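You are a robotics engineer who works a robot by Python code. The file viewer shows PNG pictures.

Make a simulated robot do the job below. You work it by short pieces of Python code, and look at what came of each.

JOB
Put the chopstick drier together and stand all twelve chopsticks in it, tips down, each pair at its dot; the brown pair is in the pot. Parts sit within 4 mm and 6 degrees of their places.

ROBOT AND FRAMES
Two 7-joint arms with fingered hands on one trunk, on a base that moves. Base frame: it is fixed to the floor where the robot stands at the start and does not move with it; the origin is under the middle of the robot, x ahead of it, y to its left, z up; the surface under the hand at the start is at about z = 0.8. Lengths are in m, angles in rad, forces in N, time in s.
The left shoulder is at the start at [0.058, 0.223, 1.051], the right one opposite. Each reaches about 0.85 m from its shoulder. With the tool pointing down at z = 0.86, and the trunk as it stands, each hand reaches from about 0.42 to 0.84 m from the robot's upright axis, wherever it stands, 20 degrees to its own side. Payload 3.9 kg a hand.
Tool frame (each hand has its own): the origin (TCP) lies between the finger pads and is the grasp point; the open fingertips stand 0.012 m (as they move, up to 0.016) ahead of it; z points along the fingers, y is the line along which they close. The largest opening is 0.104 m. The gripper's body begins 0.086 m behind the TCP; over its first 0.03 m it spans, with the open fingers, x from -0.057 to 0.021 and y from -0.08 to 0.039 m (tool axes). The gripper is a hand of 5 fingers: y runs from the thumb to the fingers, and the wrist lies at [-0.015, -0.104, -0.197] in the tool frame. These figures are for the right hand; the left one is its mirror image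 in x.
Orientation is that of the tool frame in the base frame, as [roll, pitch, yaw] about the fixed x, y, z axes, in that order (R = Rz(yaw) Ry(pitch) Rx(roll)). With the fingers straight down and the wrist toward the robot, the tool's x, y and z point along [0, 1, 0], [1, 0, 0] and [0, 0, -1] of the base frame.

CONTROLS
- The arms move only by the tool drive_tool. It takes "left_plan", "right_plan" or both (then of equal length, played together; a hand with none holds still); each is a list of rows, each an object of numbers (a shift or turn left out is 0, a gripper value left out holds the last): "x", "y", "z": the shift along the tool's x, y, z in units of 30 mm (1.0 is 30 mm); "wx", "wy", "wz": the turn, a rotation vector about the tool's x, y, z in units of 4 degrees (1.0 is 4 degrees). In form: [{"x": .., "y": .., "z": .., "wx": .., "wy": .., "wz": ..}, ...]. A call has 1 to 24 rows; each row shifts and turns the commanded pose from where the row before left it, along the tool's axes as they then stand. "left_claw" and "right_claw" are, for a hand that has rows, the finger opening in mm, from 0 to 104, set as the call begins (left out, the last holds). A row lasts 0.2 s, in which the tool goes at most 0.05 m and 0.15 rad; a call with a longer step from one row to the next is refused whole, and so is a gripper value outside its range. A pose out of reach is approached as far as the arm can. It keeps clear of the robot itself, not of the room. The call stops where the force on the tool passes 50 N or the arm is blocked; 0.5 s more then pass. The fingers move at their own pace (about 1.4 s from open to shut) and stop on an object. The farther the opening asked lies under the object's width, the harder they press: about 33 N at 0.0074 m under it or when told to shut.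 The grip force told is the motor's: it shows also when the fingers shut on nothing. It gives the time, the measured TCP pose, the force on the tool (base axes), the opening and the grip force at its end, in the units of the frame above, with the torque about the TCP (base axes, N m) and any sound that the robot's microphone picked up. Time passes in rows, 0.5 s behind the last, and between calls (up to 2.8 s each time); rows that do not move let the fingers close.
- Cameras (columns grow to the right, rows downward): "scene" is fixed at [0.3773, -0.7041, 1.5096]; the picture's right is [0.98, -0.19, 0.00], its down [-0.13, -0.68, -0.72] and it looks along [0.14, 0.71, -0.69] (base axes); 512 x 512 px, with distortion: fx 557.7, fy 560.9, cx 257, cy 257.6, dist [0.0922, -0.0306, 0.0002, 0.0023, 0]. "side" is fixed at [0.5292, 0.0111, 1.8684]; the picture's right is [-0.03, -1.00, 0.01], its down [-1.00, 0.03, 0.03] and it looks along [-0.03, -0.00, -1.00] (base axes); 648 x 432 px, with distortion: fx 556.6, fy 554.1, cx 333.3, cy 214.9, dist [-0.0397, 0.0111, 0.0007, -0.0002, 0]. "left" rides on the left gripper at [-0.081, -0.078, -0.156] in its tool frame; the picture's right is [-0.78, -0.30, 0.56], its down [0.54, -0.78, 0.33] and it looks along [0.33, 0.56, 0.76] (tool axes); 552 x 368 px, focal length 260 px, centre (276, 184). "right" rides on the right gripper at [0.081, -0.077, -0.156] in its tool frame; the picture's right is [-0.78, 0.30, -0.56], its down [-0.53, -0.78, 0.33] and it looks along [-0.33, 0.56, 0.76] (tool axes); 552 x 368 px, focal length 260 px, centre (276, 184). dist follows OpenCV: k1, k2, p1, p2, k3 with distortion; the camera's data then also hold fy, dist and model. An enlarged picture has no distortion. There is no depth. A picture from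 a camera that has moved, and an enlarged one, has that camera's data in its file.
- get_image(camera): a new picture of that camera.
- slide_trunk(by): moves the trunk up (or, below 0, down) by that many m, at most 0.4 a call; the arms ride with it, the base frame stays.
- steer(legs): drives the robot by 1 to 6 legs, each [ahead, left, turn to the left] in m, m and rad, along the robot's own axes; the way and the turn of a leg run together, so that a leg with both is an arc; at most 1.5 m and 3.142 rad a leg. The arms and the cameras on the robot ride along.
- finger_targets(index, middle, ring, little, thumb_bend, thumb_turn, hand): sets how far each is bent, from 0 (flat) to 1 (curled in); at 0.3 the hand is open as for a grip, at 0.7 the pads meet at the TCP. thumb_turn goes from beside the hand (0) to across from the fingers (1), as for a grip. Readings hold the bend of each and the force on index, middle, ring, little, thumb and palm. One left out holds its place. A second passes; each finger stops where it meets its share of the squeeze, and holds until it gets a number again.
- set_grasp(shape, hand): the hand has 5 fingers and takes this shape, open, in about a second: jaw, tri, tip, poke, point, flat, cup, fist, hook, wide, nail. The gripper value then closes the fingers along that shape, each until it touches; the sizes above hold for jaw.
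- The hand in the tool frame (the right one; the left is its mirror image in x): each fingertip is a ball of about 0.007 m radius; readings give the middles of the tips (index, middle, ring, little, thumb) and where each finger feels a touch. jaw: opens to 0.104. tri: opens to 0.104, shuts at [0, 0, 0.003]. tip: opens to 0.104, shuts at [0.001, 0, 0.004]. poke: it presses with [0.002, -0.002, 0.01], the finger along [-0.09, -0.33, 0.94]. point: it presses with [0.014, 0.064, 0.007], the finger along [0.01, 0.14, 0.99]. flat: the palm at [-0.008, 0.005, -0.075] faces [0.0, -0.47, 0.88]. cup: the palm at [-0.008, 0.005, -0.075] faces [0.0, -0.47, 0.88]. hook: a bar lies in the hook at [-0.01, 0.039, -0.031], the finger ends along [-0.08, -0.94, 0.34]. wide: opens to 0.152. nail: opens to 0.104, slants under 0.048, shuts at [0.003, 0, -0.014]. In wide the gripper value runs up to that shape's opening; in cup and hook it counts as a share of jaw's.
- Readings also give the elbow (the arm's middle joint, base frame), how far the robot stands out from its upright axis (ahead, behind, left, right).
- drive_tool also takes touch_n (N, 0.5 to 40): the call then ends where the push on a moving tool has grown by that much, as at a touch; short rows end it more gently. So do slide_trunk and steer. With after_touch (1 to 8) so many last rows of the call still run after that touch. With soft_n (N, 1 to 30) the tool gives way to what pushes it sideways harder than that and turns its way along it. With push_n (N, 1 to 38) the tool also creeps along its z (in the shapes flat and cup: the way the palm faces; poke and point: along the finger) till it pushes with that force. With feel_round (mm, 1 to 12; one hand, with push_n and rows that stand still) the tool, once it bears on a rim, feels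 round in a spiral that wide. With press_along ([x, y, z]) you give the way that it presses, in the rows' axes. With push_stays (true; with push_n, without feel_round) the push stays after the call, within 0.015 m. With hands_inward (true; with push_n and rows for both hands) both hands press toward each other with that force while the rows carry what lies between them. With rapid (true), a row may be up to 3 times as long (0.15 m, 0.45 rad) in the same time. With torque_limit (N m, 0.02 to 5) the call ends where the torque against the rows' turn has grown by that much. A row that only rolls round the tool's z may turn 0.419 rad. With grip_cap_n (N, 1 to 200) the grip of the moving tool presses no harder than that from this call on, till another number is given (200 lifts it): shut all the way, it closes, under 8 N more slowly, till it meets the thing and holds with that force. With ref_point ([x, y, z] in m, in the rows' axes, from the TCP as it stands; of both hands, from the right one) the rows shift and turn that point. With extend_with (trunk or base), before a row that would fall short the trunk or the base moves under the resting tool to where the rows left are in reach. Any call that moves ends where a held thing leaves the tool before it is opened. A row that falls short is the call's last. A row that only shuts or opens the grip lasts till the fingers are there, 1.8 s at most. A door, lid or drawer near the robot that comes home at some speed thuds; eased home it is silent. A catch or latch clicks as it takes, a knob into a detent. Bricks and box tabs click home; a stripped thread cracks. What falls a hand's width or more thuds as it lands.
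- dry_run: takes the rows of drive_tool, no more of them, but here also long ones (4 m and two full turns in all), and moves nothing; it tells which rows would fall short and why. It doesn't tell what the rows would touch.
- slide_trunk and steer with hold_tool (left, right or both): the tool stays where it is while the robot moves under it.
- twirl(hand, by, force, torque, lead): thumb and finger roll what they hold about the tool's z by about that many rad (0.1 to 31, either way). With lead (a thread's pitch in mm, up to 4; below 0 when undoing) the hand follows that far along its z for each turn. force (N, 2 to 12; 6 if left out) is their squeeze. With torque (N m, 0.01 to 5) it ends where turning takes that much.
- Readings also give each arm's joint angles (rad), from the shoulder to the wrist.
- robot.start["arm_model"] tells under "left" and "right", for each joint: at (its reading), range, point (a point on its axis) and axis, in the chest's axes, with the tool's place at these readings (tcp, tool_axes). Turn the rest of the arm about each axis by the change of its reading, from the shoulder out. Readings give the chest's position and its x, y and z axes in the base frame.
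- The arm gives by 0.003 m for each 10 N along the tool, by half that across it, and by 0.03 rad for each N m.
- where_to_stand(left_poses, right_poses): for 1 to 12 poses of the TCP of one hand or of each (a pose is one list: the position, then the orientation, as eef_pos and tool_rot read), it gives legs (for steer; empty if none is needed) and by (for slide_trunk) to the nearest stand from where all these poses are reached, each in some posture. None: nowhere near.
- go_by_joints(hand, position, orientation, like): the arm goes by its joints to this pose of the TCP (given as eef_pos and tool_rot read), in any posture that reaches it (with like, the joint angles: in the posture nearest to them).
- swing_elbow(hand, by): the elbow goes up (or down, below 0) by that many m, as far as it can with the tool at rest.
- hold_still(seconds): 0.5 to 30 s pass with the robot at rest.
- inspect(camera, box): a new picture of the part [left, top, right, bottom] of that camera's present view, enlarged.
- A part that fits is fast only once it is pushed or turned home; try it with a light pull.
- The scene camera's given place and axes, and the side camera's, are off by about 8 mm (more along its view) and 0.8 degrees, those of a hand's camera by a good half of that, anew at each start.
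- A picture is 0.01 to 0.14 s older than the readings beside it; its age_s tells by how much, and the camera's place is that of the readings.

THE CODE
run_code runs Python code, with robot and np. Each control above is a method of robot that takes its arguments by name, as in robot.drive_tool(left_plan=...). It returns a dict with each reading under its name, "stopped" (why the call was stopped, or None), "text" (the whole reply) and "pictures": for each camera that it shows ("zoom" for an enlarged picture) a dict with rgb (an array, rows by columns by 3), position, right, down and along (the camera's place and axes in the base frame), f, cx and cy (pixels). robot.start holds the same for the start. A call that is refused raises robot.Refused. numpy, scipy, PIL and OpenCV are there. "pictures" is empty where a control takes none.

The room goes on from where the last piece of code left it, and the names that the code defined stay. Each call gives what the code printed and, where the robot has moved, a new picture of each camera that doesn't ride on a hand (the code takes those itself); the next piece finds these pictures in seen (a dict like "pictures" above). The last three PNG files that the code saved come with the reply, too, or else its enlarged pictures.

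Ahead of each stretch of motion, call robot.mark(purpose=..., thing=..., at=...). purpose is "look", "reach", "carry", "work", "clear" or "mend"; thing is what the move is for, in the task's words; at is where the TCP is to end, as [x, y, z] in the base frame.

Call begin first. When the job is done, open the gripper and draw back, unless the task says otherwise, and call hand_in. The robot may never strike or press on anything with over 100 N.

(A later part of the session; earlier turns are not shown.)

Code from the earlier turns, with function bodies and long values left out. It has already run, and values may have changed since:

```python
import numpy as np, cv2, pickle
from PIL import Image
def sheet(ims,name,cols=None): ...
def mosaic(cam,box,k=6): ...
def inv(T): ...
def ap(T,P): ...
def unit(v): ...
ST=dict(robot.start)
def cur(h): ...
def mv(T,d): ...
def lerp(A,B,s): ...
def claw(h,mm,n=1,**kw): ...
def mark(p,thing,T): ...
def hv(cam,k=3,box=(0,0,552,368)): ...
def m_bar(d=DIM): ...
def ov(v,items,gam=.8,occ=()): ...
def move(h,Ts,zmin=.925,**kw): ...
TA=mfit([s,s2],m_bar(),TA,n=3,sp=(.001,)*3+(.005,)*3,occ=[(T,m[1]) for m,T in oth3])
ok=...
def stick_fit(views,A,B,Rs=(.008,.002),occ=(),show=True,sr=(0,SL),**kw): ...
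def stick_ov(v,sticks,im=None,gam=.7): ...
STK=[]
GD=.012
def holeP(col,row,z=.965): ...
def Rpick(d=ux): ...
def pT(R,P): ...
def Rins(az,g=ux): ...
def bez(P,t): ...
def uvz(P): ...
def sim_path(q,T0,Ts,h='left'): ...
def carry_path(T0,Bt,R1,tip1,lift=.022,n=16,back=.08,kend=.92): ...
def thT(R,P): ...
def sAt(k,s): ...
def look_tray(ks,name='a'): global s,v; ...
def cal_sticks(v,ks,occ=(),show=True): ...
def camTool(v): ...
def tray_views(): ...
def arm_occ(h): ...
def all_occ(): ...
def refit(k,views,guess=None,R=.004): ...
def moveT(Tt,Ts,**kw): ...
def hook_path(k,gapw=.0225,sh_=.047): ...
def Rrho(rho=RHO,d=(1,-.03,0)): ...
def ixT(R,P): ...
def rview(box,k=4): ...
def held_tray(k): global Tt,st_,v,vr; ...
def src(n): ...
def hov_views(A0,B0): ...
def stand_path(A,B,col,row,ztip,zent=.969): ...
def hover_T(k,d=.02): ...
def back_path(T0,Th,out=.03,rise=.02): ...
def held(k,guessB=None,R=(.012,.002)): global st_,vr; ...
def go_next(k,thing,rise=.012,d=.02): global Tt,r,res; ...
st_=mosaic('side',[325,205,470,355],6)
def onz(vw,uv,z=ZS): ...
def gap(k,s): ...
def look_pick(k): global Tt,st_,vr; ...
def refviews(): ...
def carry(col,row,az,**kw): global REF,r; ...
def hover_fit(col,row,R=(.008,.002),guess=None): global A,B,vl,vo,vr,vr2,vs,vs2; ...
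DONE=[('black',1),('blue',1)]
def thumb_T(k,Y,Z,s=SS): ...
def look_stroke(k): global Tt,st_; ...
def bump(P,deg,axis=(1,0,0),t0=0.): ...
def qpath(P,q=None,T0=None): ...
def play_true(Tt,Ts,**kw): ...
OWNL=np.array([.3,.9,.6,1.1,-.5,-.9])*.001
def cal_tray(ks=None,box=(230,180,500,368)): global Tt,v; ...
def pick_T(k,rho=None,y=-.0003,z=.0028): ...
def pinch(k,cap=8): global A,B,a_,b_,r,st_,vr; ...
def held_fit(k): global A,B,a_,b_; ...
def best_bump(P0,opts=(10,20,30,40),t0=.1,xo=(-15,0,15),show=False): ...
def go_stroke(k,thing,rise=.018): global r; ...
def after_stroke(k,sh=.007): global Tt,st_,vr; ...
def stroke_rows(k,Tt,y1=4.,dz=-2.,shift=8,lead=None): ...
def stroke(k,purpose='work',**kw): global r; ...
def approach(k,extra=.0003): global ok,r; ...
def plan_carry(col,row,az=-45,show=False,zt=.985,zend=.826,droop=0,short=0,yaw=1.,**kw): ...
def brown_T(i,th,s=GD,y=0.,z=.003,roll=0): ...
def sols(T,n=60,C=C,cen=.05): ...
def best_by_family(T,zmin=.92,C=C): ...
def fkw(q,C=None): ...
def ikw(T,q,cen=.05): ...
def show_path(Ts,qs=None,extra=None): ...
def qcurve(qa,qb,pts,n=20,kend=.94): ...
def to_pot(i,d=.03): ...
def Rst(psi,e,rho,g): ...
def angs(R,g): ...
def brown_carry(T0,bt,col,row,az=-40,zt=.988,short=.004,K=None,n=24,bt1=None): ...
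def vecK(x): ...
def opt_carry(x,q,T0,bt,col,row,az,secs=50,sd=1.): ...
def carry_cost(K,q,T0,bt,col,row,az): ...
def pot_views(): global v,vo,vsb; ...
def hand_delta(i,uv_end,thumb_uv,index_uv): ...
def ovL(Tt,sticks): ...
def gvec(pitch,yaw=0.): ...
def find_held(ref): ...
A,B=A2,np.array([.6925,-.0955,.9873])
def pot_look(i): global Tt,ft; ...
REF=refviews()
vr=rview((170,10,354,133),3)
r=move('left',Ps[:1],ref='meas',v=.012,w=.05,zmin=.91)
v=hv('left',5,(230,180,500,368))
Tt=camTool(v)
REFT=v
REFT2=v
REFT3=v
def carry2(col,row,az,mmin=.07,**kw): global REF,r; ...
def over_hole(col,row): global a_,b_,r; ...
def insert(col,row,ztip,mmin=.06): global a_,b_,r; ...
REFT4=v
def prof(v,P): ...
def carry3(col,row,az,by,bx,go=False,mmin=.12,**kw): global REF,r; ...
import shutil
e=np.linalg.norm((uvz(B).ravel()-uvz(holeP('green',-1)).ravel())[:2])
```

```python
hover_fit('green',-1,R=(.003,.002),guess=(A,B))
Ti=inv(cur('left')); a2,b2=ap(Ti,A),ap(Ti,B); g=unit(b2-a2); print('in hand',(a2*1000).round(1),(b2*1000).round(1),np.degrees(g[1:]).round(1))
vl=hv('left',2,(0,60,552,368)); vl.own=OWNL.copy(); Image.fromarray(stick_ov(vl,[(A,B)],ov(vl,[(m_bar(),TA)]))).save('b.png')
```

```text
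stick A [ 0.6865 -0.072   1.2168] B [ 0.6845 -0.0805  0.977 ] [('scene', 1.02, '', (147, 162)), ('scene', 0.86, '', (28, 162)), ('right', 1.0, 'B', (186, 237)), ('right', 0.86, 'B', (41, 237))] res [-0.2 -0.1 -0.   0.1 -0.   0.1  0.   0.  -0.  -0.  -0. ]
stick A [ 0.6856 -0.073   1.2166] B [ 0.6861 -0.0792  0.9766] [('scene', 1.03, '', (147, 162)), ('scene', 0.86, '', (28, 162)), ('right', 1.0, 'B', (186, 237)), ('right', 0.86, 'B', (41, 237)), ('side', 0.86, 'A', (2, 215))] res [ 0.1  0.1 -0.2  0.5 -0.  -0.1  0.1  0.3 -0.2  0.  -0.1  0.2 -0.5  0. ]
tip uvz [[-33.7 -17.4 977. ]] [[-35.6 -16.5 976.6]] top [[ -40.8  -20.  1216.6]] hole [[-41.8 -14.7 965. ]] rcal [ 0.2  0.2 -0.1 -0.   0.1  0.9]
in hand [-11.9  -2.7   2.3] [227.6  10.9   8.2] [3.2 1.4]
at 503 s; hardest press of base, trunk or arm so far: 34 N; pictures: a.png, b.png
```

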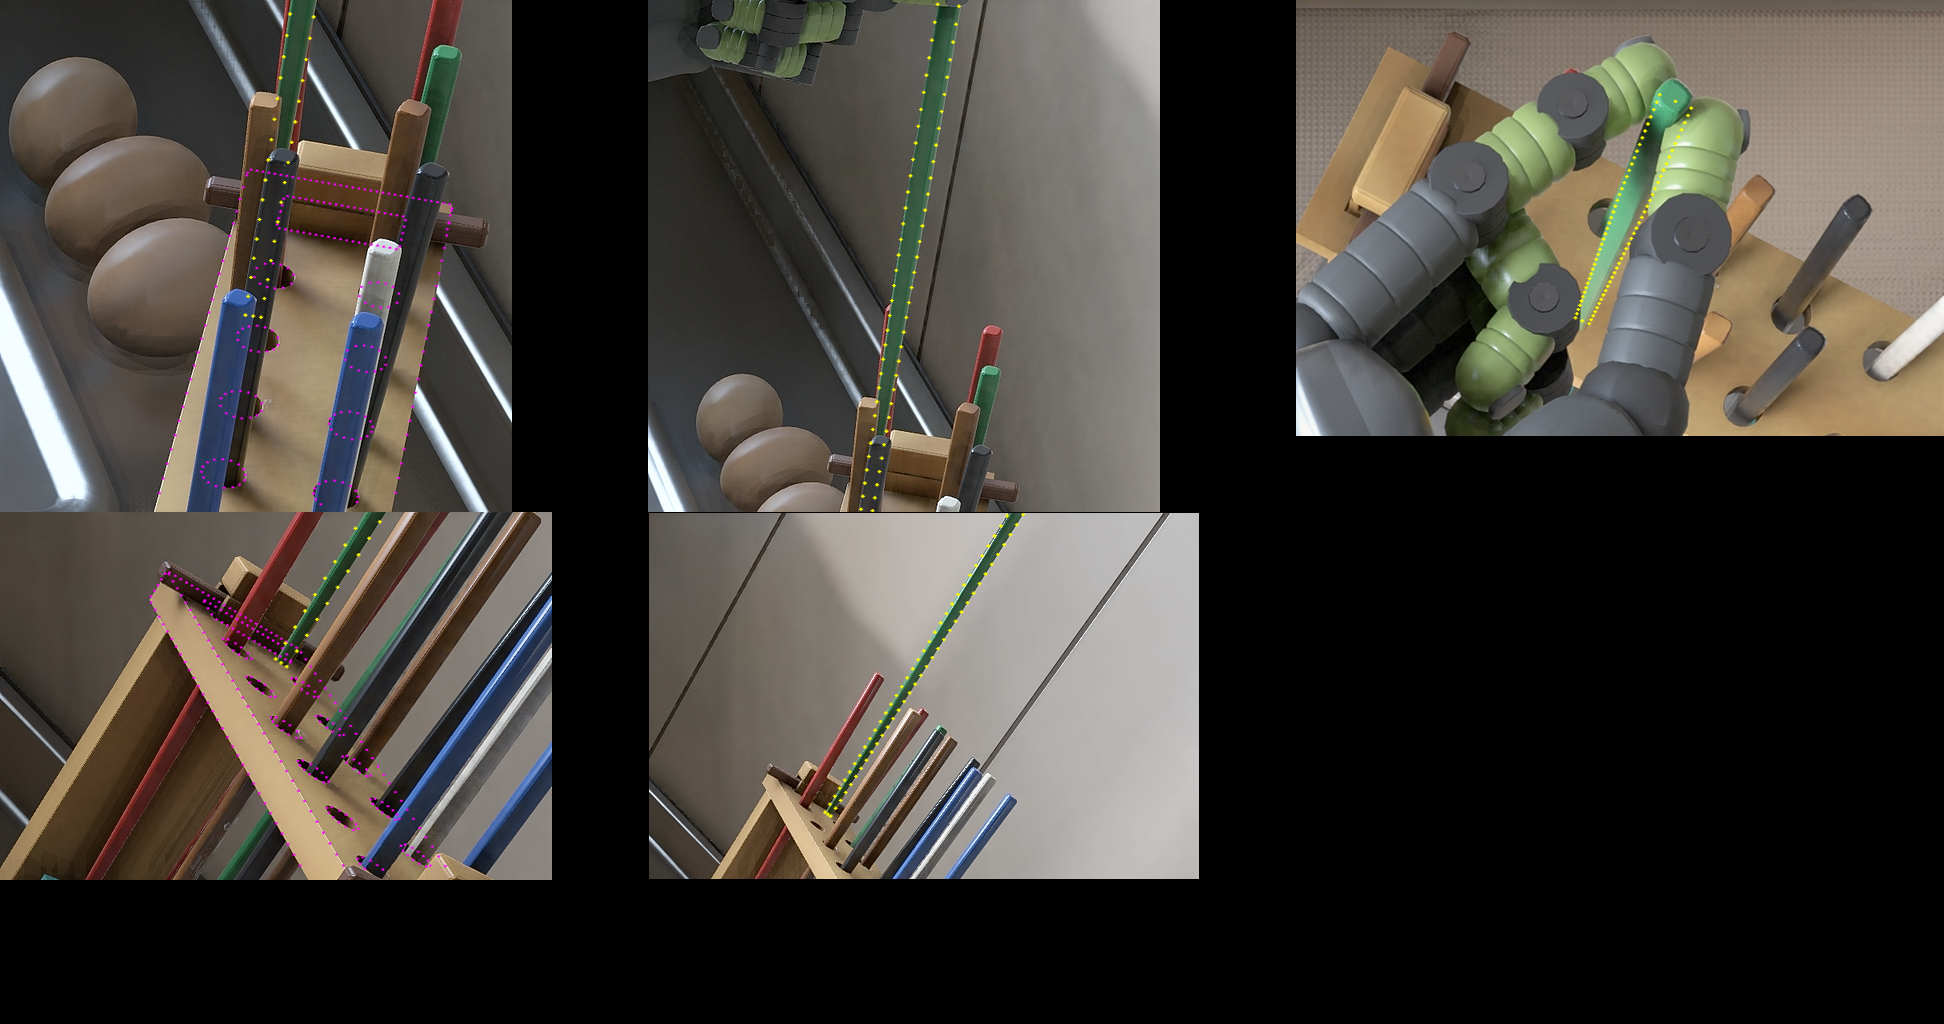

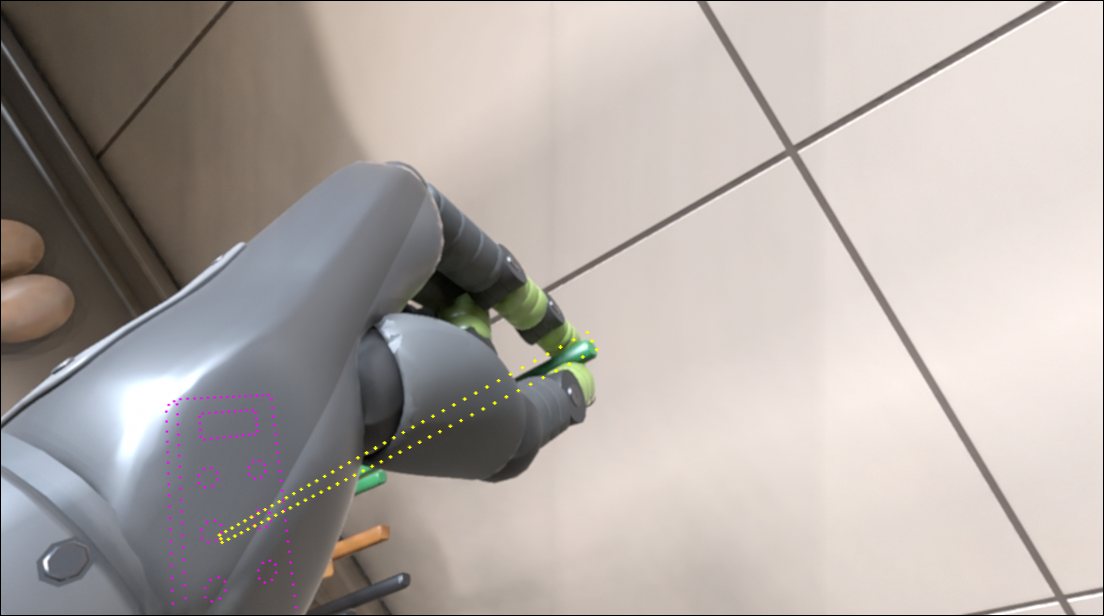

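```python
insert('green',-1,.843)
```

```text
turn deg 1.4 shift mm [4.6 4.5]
(array([ 1.236 ,  0.2623, -1.0041,  1.2781, -0.2448, -0.852 ,  2.7856]), np.float64(0.22), np.float64(0.993), np.float64(0.0005))
t=509.3 left p=[0.687, -0.0723, 1.0709] F=[1.0, 0.1, 0.3] M=[0.0, 0.01, -0.01] open=0.0003 grip=7.5 ff=[7.6, 0.0, 0.1, 0.0, 7.6, 0.0] q=[1.18, 0.22, -0.88, 1.28, -0.26, -0.84, 2.68]
  rows 14 err mm [-1.  -1.7 -0. ] deg [-0.3   0.4   0.03] meas-cmd [ 0.  -0.6 -2.3]
  elbow [0.2485, 0.1614, 0.9747] pred dq [-0.06 -0.04  0.12  0.   -0.02  0.02 -0.11]
[[-39.9, -17.1, 1083.0], [-38.2, -13.1, 843.0]]
at 509 s; hardest press of base, trunk or arm so far: 34 N; pictures: scene, side, a.png
```

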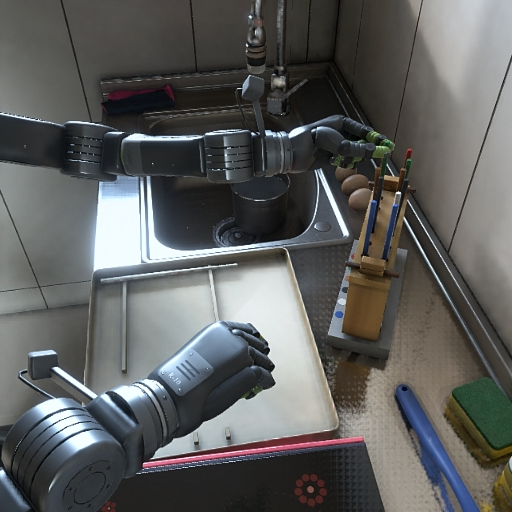

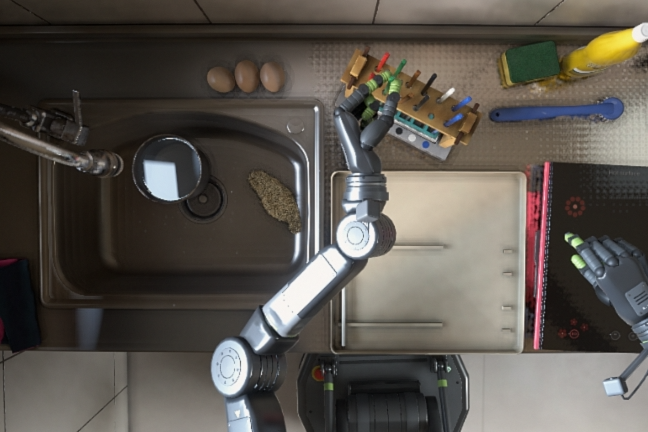

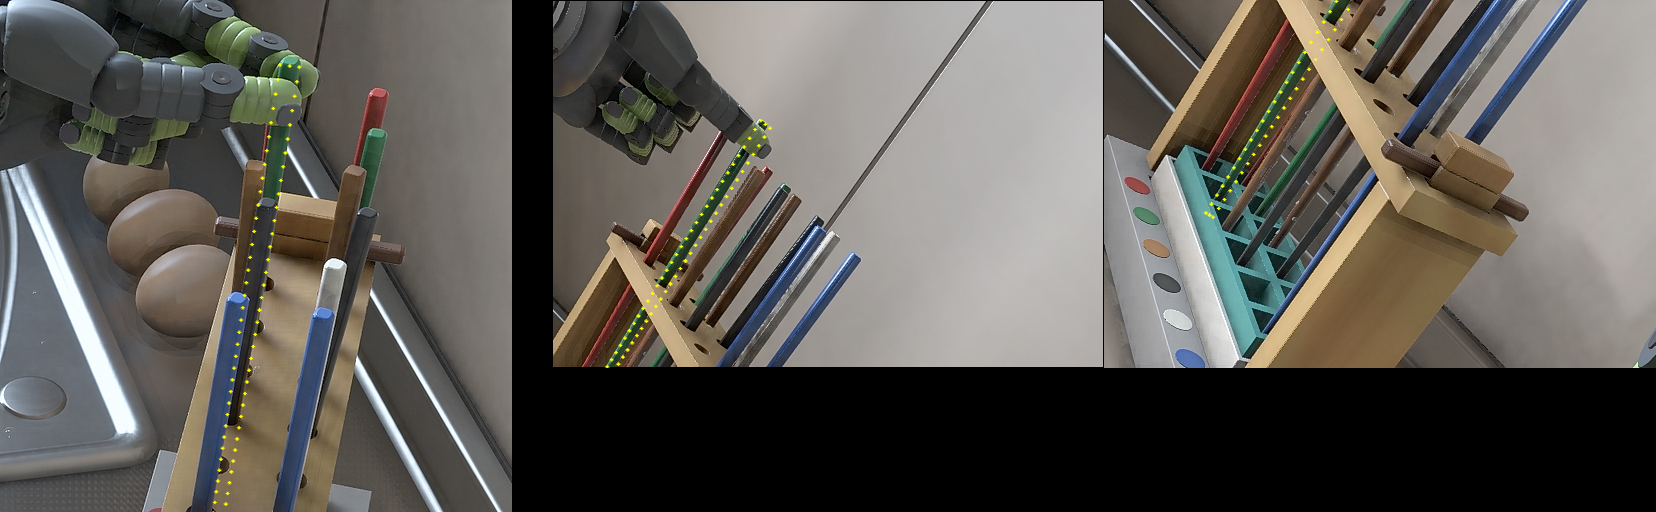

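```python
DONE.append(('green',-1))
Th=mv(thumb_T(0,-9.3,25),[.0,-.001,.002]); P_=best_bump(back_path(cur('left'),Th,rise=.01))
print(np.array([T[:3,3] for T in P_]).round(3)[::2].tolist())
go_stroke(0,'green chopstick',rise=.01)
```

```text
bump 30 0 margin 0.26 elbow 0.971 q5 -0.6 [ 1.89  0.71 -2.03  2.06  1.7  -0.9  -0.34]
[[0.663, -0.054, 1.081], [0.611, -0.033, 1.08], [0.535, -0.023, 1.058], [0.45, -0.02, 1.02], [0.371, -0.019, 0.969], [0.313, -0.015, 0.908], [0.291, -0.005, 0.842]]
bump 30 0 margin 0.26 elbow 0.971 q5 -0.6 [ 1.89  0.71 -2.03  2.06  1.7  -0.9  -0.34]
t=510.8 left p=[0.687, -0.0724, 1.0709] F=[-0.4, 0.6, 0.6] M=[-0.02, -0.03, -0.03] open=0.0108 grip=0.2 ff=[0.0, 0.0, 0.0, 0.0, 0.0, 0.1] q=[1.18, 0.22, -0.88, 1.28, -0.26, -0.84, 2.68]
t=518.1 left p=[0.291, -0.0049, 0.8397] F=[0.2, 0.5, 0.3] M=[0.01, 0.01, 0.0] open=0.0106 grip=0.0 ff=[0.0, 0.0, 0.0, 0.1, 0.0, 0.0] q=[1.82, 0.73, -1.94, 2.06, 1.67, -0.97, -0.34]
  rows 28 err mm [ 0.2  0.1 -2.6] deg [ 0.14 -0.06 -0.17] meas-cmd [ 0.2  0.1 -2.6]
  elbow [0.2086, 0.3067, 1.1466] pred dq [-0.07  0.03  0.1  -0.   -0.04 -0.07  0.  ]
cal [ 0.   1.  -0.2  2.2 -0.2 -0.7] [0.9] [0.  0.  0.2]
true-reading mm [-0.58  0.05 -1.51]
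cal [ 0.   1.  -0.2  2.2 -0.2 -0.7] [0.9] [0.  0.  0.2]
true-reading mm [-0.58  0.05 -1.51]
thumb off target [-0.3 -0.9 14.3] [[-0.9, 11.9, 4.6], [0.6, -13.2, 3.7]]
at 518 s; hardest press of base, trunk or arm so far: 34 N; pictures: scene, side, a.png, b.png
```

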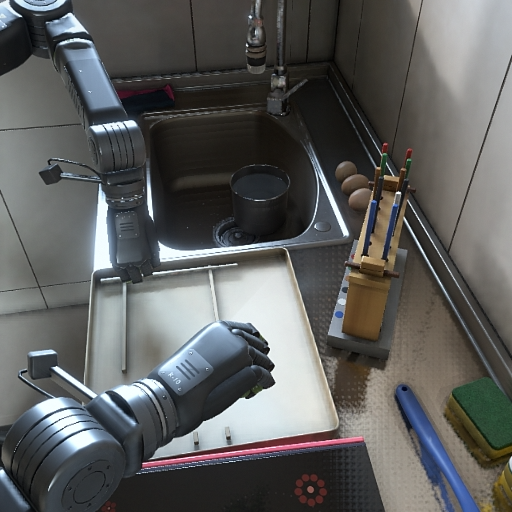

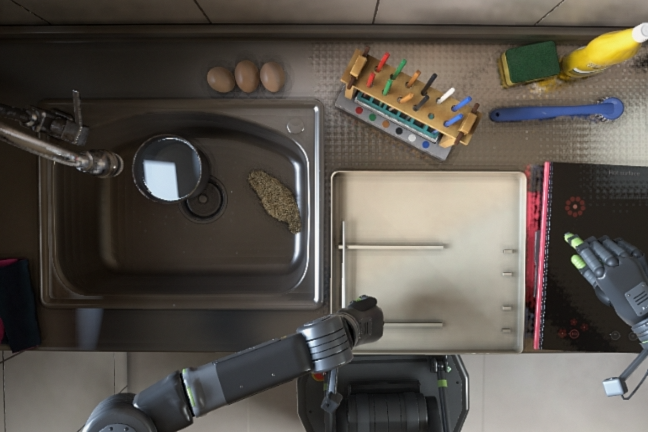

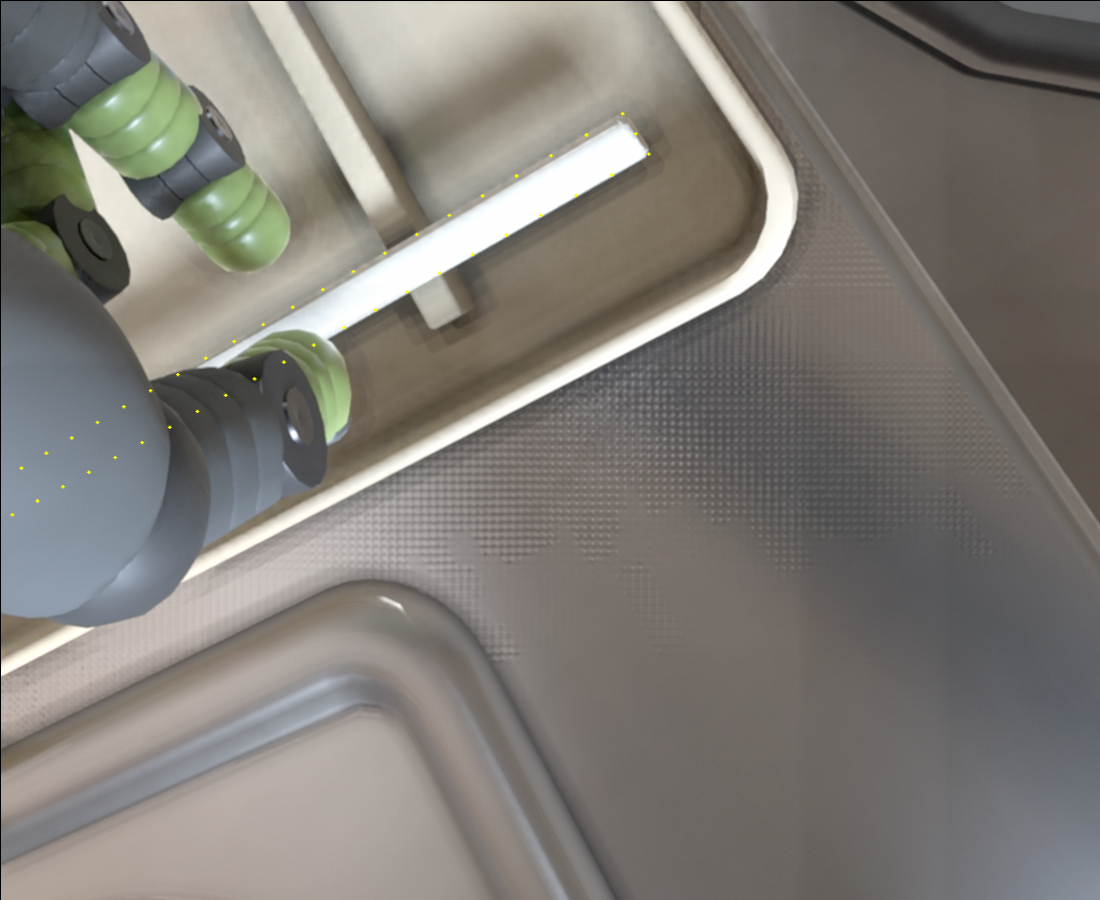

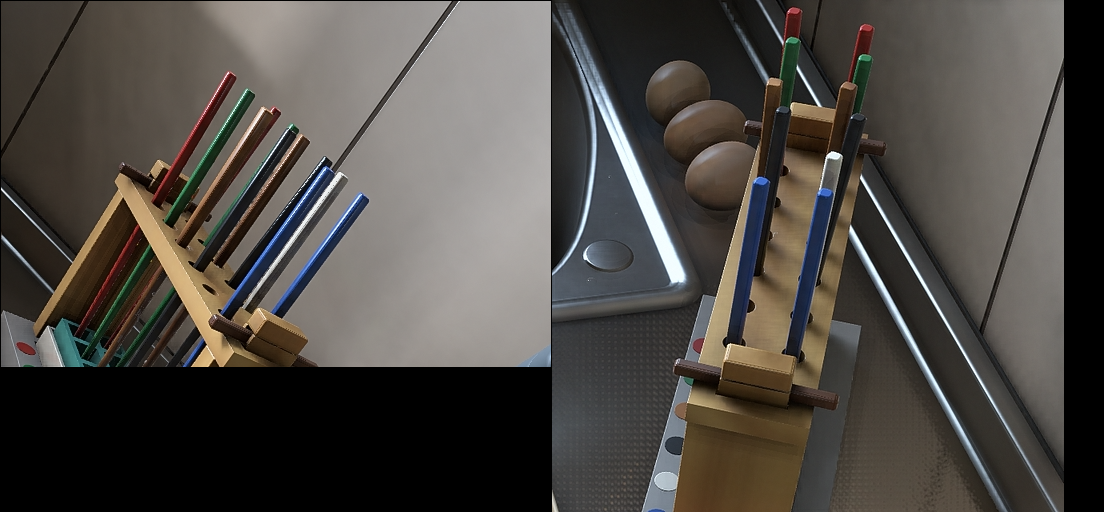

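```python
def rimchk(vv):
    ys=np.arange(.015,.034,.0001); z=.8245
    pr=np.nanmean([prof(vv,np.c_[np.full_like(ys,x),ys-(x-.28)*.029,np.full_like(ys,z)]) for x in np.linspace(.24,.26,9)],0); d=np.gradient(pr)
    xs=np.arange(.21,.228,.0001); p2=np.nanmean([prof(vv,np.c_[xs,np.full_like(xs,y),np.full_like(xs,z)]) for y in np.linspace(-.02,0.,9)],0); d2=np.gradient(p2)
    return np.round(np.array([ys[np.nanargmax(d)],ys[np.nanargmin(d)],xs[np.nanargmin(d2)]])*1000,1)
print([rimchk(x) for x in (REFT,REFT2,REFT3,REFT4,v)])
def after_stroke(k,sh=.007):
    global Tt,st_,vr
    st_=mosaic('side',[325,205,470,355],6); vr=rview((0,100,138,270))
    A0,B0=STK[k]; old=(A0.copy(),B0.copy())
    refit(k,[st_,vr],guess=(A0+[0,-sh,0],B0+[0,-.001,0]),R=.010)
    res=[cal_tray([0]) for i in range(2)]; Tt=lerp(res[0],res[1],.5); print('rim',rimchk(v))
    print('moved mm',((STK[k][0]-old[0])*1000).round(1),((STK[k][1]-old[1])*1000).round(1),'stick in tool',(ap(inv(Tt),sAt(k,GD))*1000).round(1))
    S_=[STK[j] for j in range(k+1)]
    sheet([stick_ov(v,S_)[:800,:900],stick_ov(st_,S_)],'a')
stroke(0,y1=3.,dz=-1.8,shift=11)
```

```text
[array([ 23. ,  25.1, 222.8]), array([ 23.1,  25.1, 222.9]), array([ 23. ,  24.9, 223.1]), array([ 23.4,  25.5, 222.8]), array([ 23.5,  25.8, 223.4])]
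t=522.4 left p=[0.2489, -0.0176, 0.8341] F=[0.2, 0.4, -0.4] M=[0.01, 0.0, 0.03] open=0.0106 grip=0.0 ff=[0.1, 0.0, 0.0, 0.1, 0.1, 0.0] q=[1.83, 0.73, -1.97, 2.2, 1.56, -0.94, -0.16]
stick A [ 0.2362 -0.0147  0.8169] B [ 0.476  -0.0036  0.817 ] [('side', 0.79, 'B', (48, 237)), ('right', 1.06, 'B', (213, 237))] res [ 0.  -0.  -0.1 -0.  -0.   0.1  0. ]
cal [ 0.3  0.2 -0.1  0.4 -0.7  0.1] [1.01] [-0.  -0.   0.1]
true-reading mm [-1.31  1.15 -0.79]
cal [ 0.3  0.2 -0.1  0.4 -0.8  0.1] [1.02] [-0.  -0.   0.1]
true-reading mm [-1.33  1.15 -0.79]
rim [ 23.1  25.3 223.3]
moved mm [  0.3 -16.5   0. ] [0.2 1.2 0.6] stick in tool [ 0.5  2.8 16.3]
end err [ 0.2 -1.2 -0.4]
at 522 s; hardest press of base, trunk or arm so far: 34 N; pictures: scene, side, a.png
```

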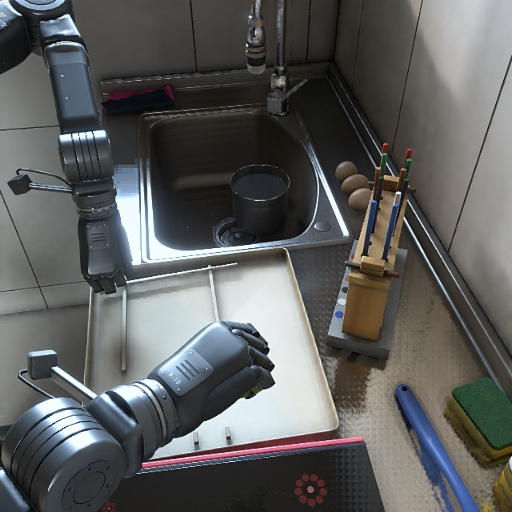

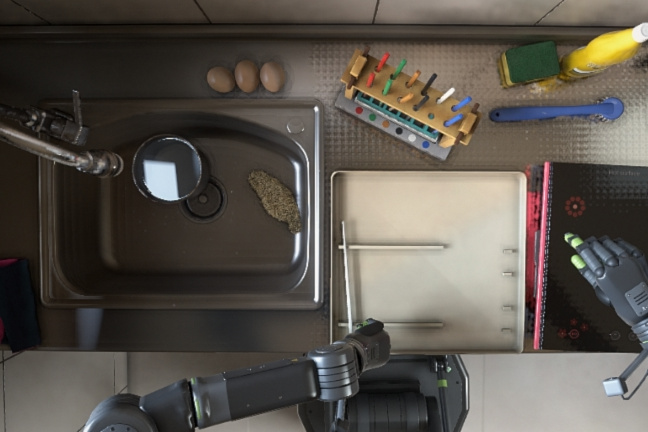

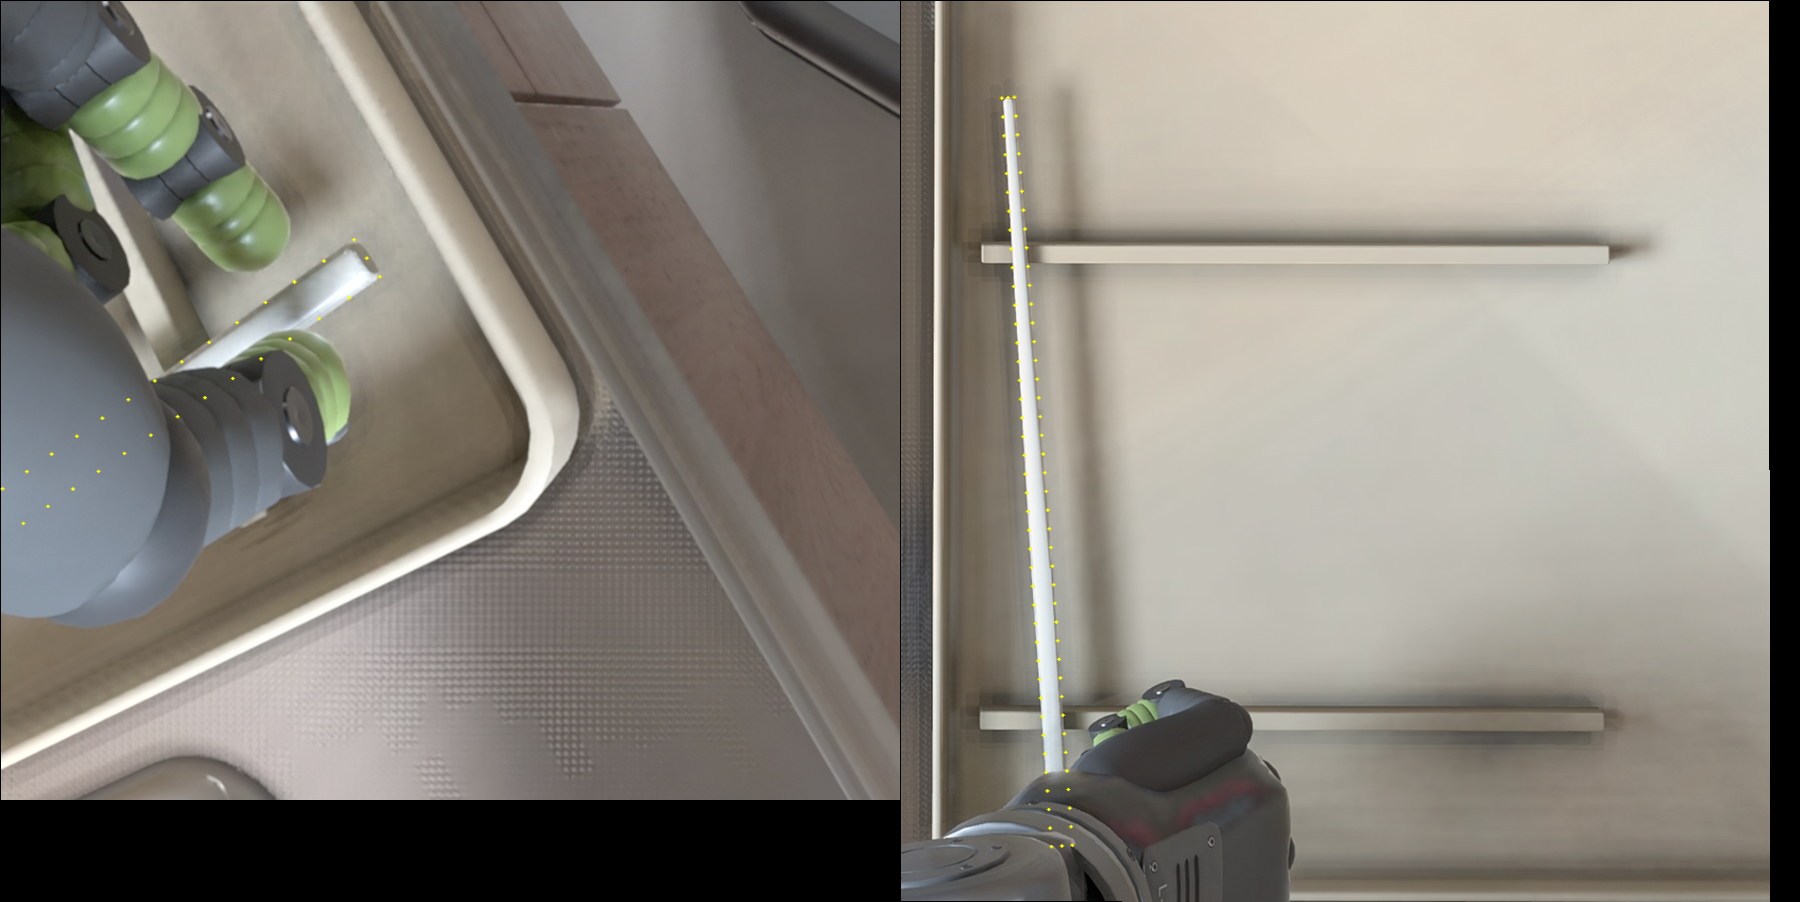

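```python
approach(0); print('rim',rimchk(v))
if ok:
    own_=v.own.copy()
    r=claw('left',0,grip_cap_n=8); print(ST['left_fingertips'][0],ST['left_fingertips'][4],r.get('left_touch'))
    v=hv('left',5,(230,180,500,368)); v.own=own_; Tt=camTool(v); print('rim',rimchk(v))
    held_fit(0)
```

```text
t=523.8 left p=[0.2484, -0.0157, 0.8221] F=[0.0, 0.4, -0.2] M=[-0.01, -0.03, -0.01] open=0.0106 grip=0.0 ff=[0.0, 0.0, 0.1, 0.1, 0.1, 0.0] q=[1.8, 0.73, -1.99, 2.2, 1.48, -0.92, -0.06]
  rows 6 err mm [-1.2  0.6  2.1] deg [-0.12  0.12  0.32] meas-cmd [-1.2  0.6  2.1]
  elbow [0.2117, 0.3068, 1.1395] pred dq [-0.    0.    0.01  0.    0.   -0.    0.  ]
cal [ 0.3  0.7 -0.2  1.6 -0.7 -0. ] [0.92] [0.  0.  0.2]
true-reading mm [-1.05  0.34 -3.97]
stick in tool [ 0.9 -0.8  1.5] [-0.0009, 0.0119, 0.0046] None
rim [ 22.7  24.8 222. ]
t=525.2 left p=[0.2484, -0.0158, 0.8223] F=[-0.9, 0.7, 0.2] M=[-0.02, 0.0, 0.01] open=0.0034 grip=7.8 ff=[7.3, 0.0, 0.0, 0.1, 7.4, 0.0] q=[1.8, 0.73, -1.99, 2.2, 1.48, -0.92, -0.06]
[-0.001, 0.0081, 0.0039] [0.0002, -0.0092, 0.0027] [[-0.0007, 0.0043, 0.004], None, None, None, [0.0001, -0.0023, 0.0035]]
rim [ 22.7  24.8 222.2]
stick A [ 0.236  -0.0149  0.819 ] B [ 0.476  -0.0139  0.8177] [('side', 0.82, 'B', (51, 237)), ('right', 0.95, 'B', (210, 237)), ('left', 0.83, 'A', (2, 9))] res [-0.  -0.  -0.2  0.1 -0.   0.   0.1  0.1  0.2 -0.1]
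in hand: top [-11.2  -1.3  -0.4] tip [228.5   9.7  -3.2] at x=0 [ 0.  -0.8 -0.5] yaw/pitch deg [ 2.6 -0.7]
at 525 s; hardest press of base, trunk or arm so far: 34 N; pictures: scene, side, a.png, b.png, c.png
```

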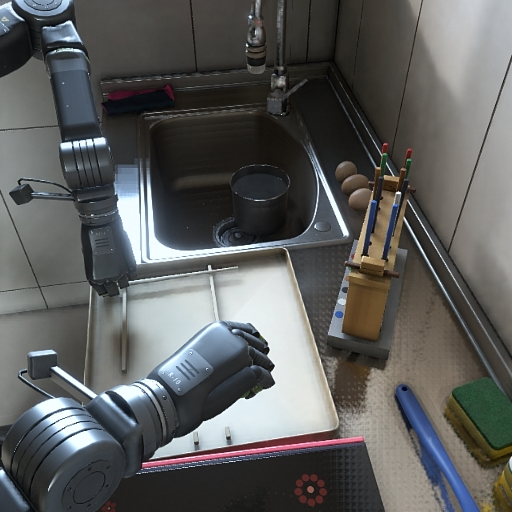

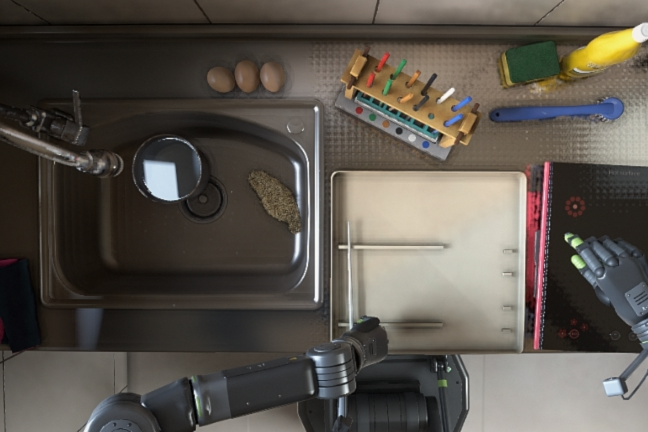

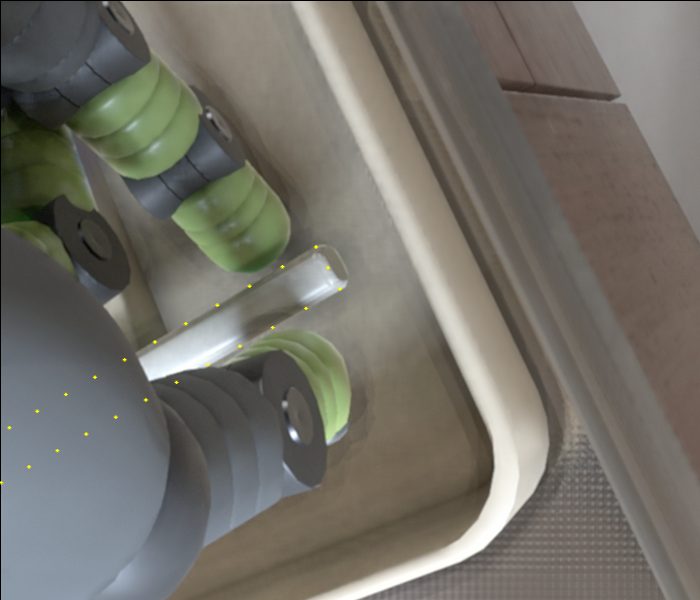

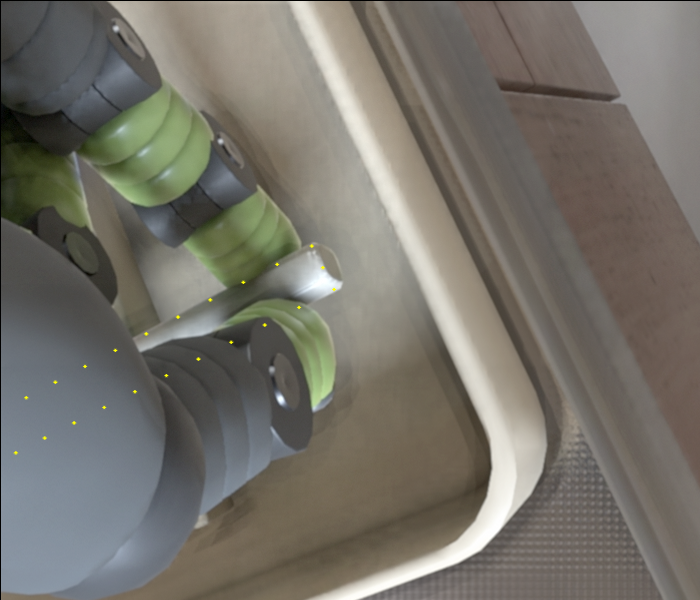

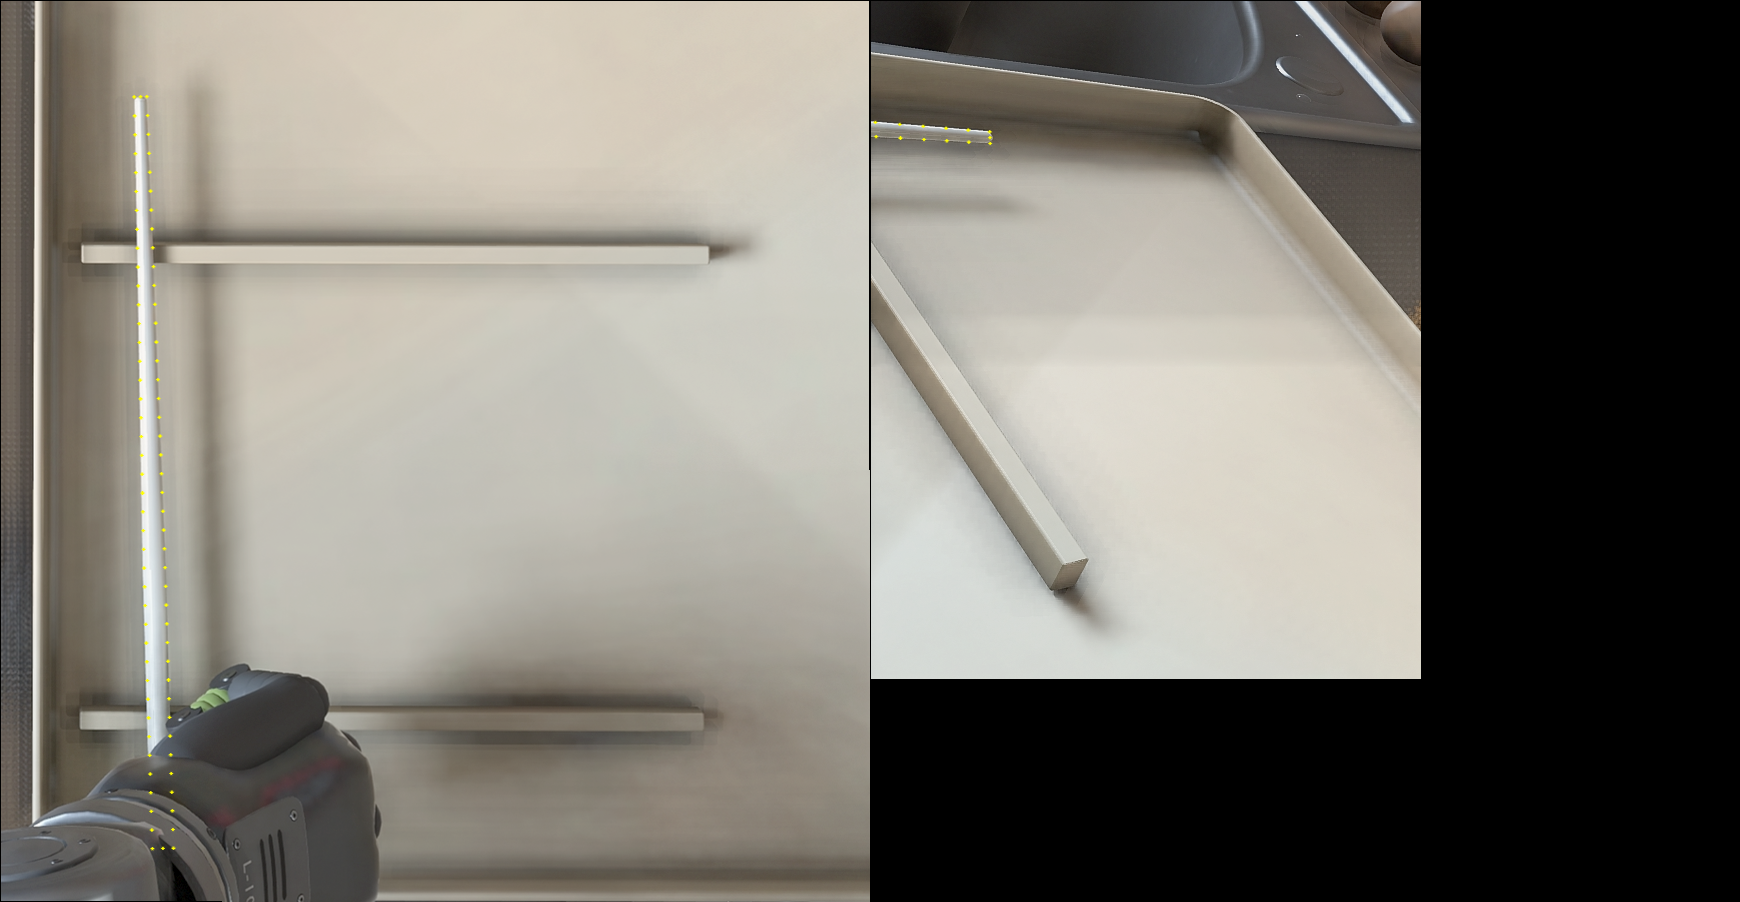

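```python
P0,a2,b2=plan_carry('white',-1,-40,False,zend=.843,droop=4.,short=.018,lift=.03,zt=.987,yaw=2.)
Tend=P0[-1].copy(); Tend[2,3]-=.144
for by in (0,10):
  for bx in (-15,-8,0):
    P=bump(bump(P0,by,(0,1,0),.1),bx,(1,0,0),.1); o=qpath(P+[Tend]); tipsP=np.array([ap(T,b2) for T in P])
    print(by,bx,'m',o[:,7].min(),'el',o[:,8].min(),'err',o[:,9].max(),'q5',o[:,5].max().round(2),'trav',abs(np.diff(o[:,:7],axis=0)).sum().round(1),o[-1,[0,2,6]].round(2),'ymax',tipsP[:,1].max().round(3))
print(np.array([ap(T,b2) for T in P0]).round(3).tolist())
```

```text
az -40 margin 0.08 elbow 1.036 err 0.0006 q5 -0.43 [ 1.41  0.21 -1.3   1.33 -0.13 -1.03  2.92]
0 -15 m 0.26 el 0.986 err 0.0008 q5 -0.38 trav 10.9 [ 1.23 -1.05  2.71] ymax 0.068
0 -8 m 0.19 el 1.009 err 0.0007 q5 -0.41 trav 10.4 [ 1.31 -1.17  2.81] ymax 0.069
0 0 m 0.09 el 1.033 err 0.0006 q5 -0.43 trav 10.1 [ 1.39 -1.3   2.92] ymax 0.069
10 -15 m 0.2 el 1.007 err 0.0006 q5 -0.49 trav 10.3 [ 1.3  -1.16  2.81] ymax 0.084
10 -8 m 0.1 el 1.03 err 0.0006 q5 -0.55 trav 9.8 [ 1.38 -1.28  2.91] ymax 0.085
10 0 m 0.0 el 1.054 err 0.0022 q5 -0.61 trav 9.4 [ 1.46 -1.4   3.  ] ymax 0.085
[[0.476, -0.007, 0.838], [0.477, 0.017, 0.855], [0.48, 0.038, 0.871], [0.485, 0.054, 0.886], [0.491, 0.064, 0.901], [0.499, 0.069, 0.915], [0.508, 0.068, 0.928], [0.518, 0.06, 0.94], [0.529, 0.046, 0.951], [0.541, 0.026, 0.96], [0.554, 0.0, 0.969], [0.567, -0.029, 0.976], [0.58, -0.06, 0.981], [0.594, -0.09, 0.985], [0.608, -0.116, 0.988], [0.621, -0.132, 0.988], [0.635, -0.14, 0.987]]
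at 525 s; hardest press of base, trunk or arm so far: 34 N; pictures: none, as the robot has not moved
```

```python
carry3('white',-1,-40,5,-14,go=True,zend=.843,droop=4.,short=.018,lift=.03,zt=.987,yaw=2.)
```

```text
az -40 margin 0.08 elbow 1.036 err 0.0006 q5 -0.43 [ 1.41  0.21 -1.3   1.33 -0.13 -1.03  2.92]
m 0.22 el 1.001 err 0.0007 q5 -0.46 [ 1.28  0.22 -1.13  1.43 -0.19 -1.06  2.78]
[[-56.0, -182.0, 980.0], [-35.0, -158.0, 984.0], [-12.0, -131.0, 987.0], [11.0, -104.0, 988.0], [30.0, -76.0, 989.0], [40.0, -53.0, 988.0], [42.0, -33.0, 987.0]]
t=532.0 left p=[0.6359, -0.1353, 1.2183] F=[-0.2, 0.5, -0.3] M=[0.0, 0.02, 0.05] open=0.0027 grip=8.5 ff=[6.7, 0.0, 0.0, 0.1, 6.9, 0.0] q=[1.53, 0.19, -1.03, 1.4, 0.07, -1.17, 2.58]
  rows 26 err mm [0.3 4.3 2.6] deg [-0.24 -0.2   0.29] meas-cmd [0.3 4.3 2.6]
  elbow [0.2798, 0.1458, 1.0833] pred dq [-0.01  0.02  0.01  0.03 -0.   -0.01  0.  ]
found pitch,yaw [50.4  2.9  2.8]
stick A [ 0.6386 -0.1355  1.2261] B [ 0.6362 -0.1371  0.9861] [('scene', 1.08, 'B', (143, 237)), ('scene', 1.05, '', (27, 207)), ('right', 1.0, 'B', (185, 237)), ('right', 0.84, 'B', (42, 237))] res [-0.   0.  -0.7 -0.1  0.  -0.  -0.5  0.1  0.1  0.8  0.2  0. ]
stick A [ 0.6383 -0.1361  1.2258] B [ 0.6371 -0.1354  0.9857] [('scene', 1.09, 'B', (143, 237)), ('scene', 1.05, '', (27, 209)), ('right', 1.0, 'B', (185, 237)), ('right', 0.84, 'B', (42, 237)), ('side', 0.91, 'A', (2, 135))] res [ 0.1  0.1 -0.5 -0.1  0.1 -0.6 -0.9  0.1  0.2  0.2  0.2 -0.1  0.1 -0.3  0. ]
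tip uvz [[ 39.  -32.7 986.1]] [[ 37.2 -32.8 985.7]] top [[  37.1  -31.3 1225.8]] hole [[ 42.2 -14.7 965. ]] rcal [ 0.   0.2 -0.2  0.   0.1  0.9]
in hand [-7.6  0.7  2. ] [232.    9.   13.2] [2.  2.7]
at 532 s; hardest press of base, trunk or arm so far: 34 N; pictures: scene, side, a.png
```

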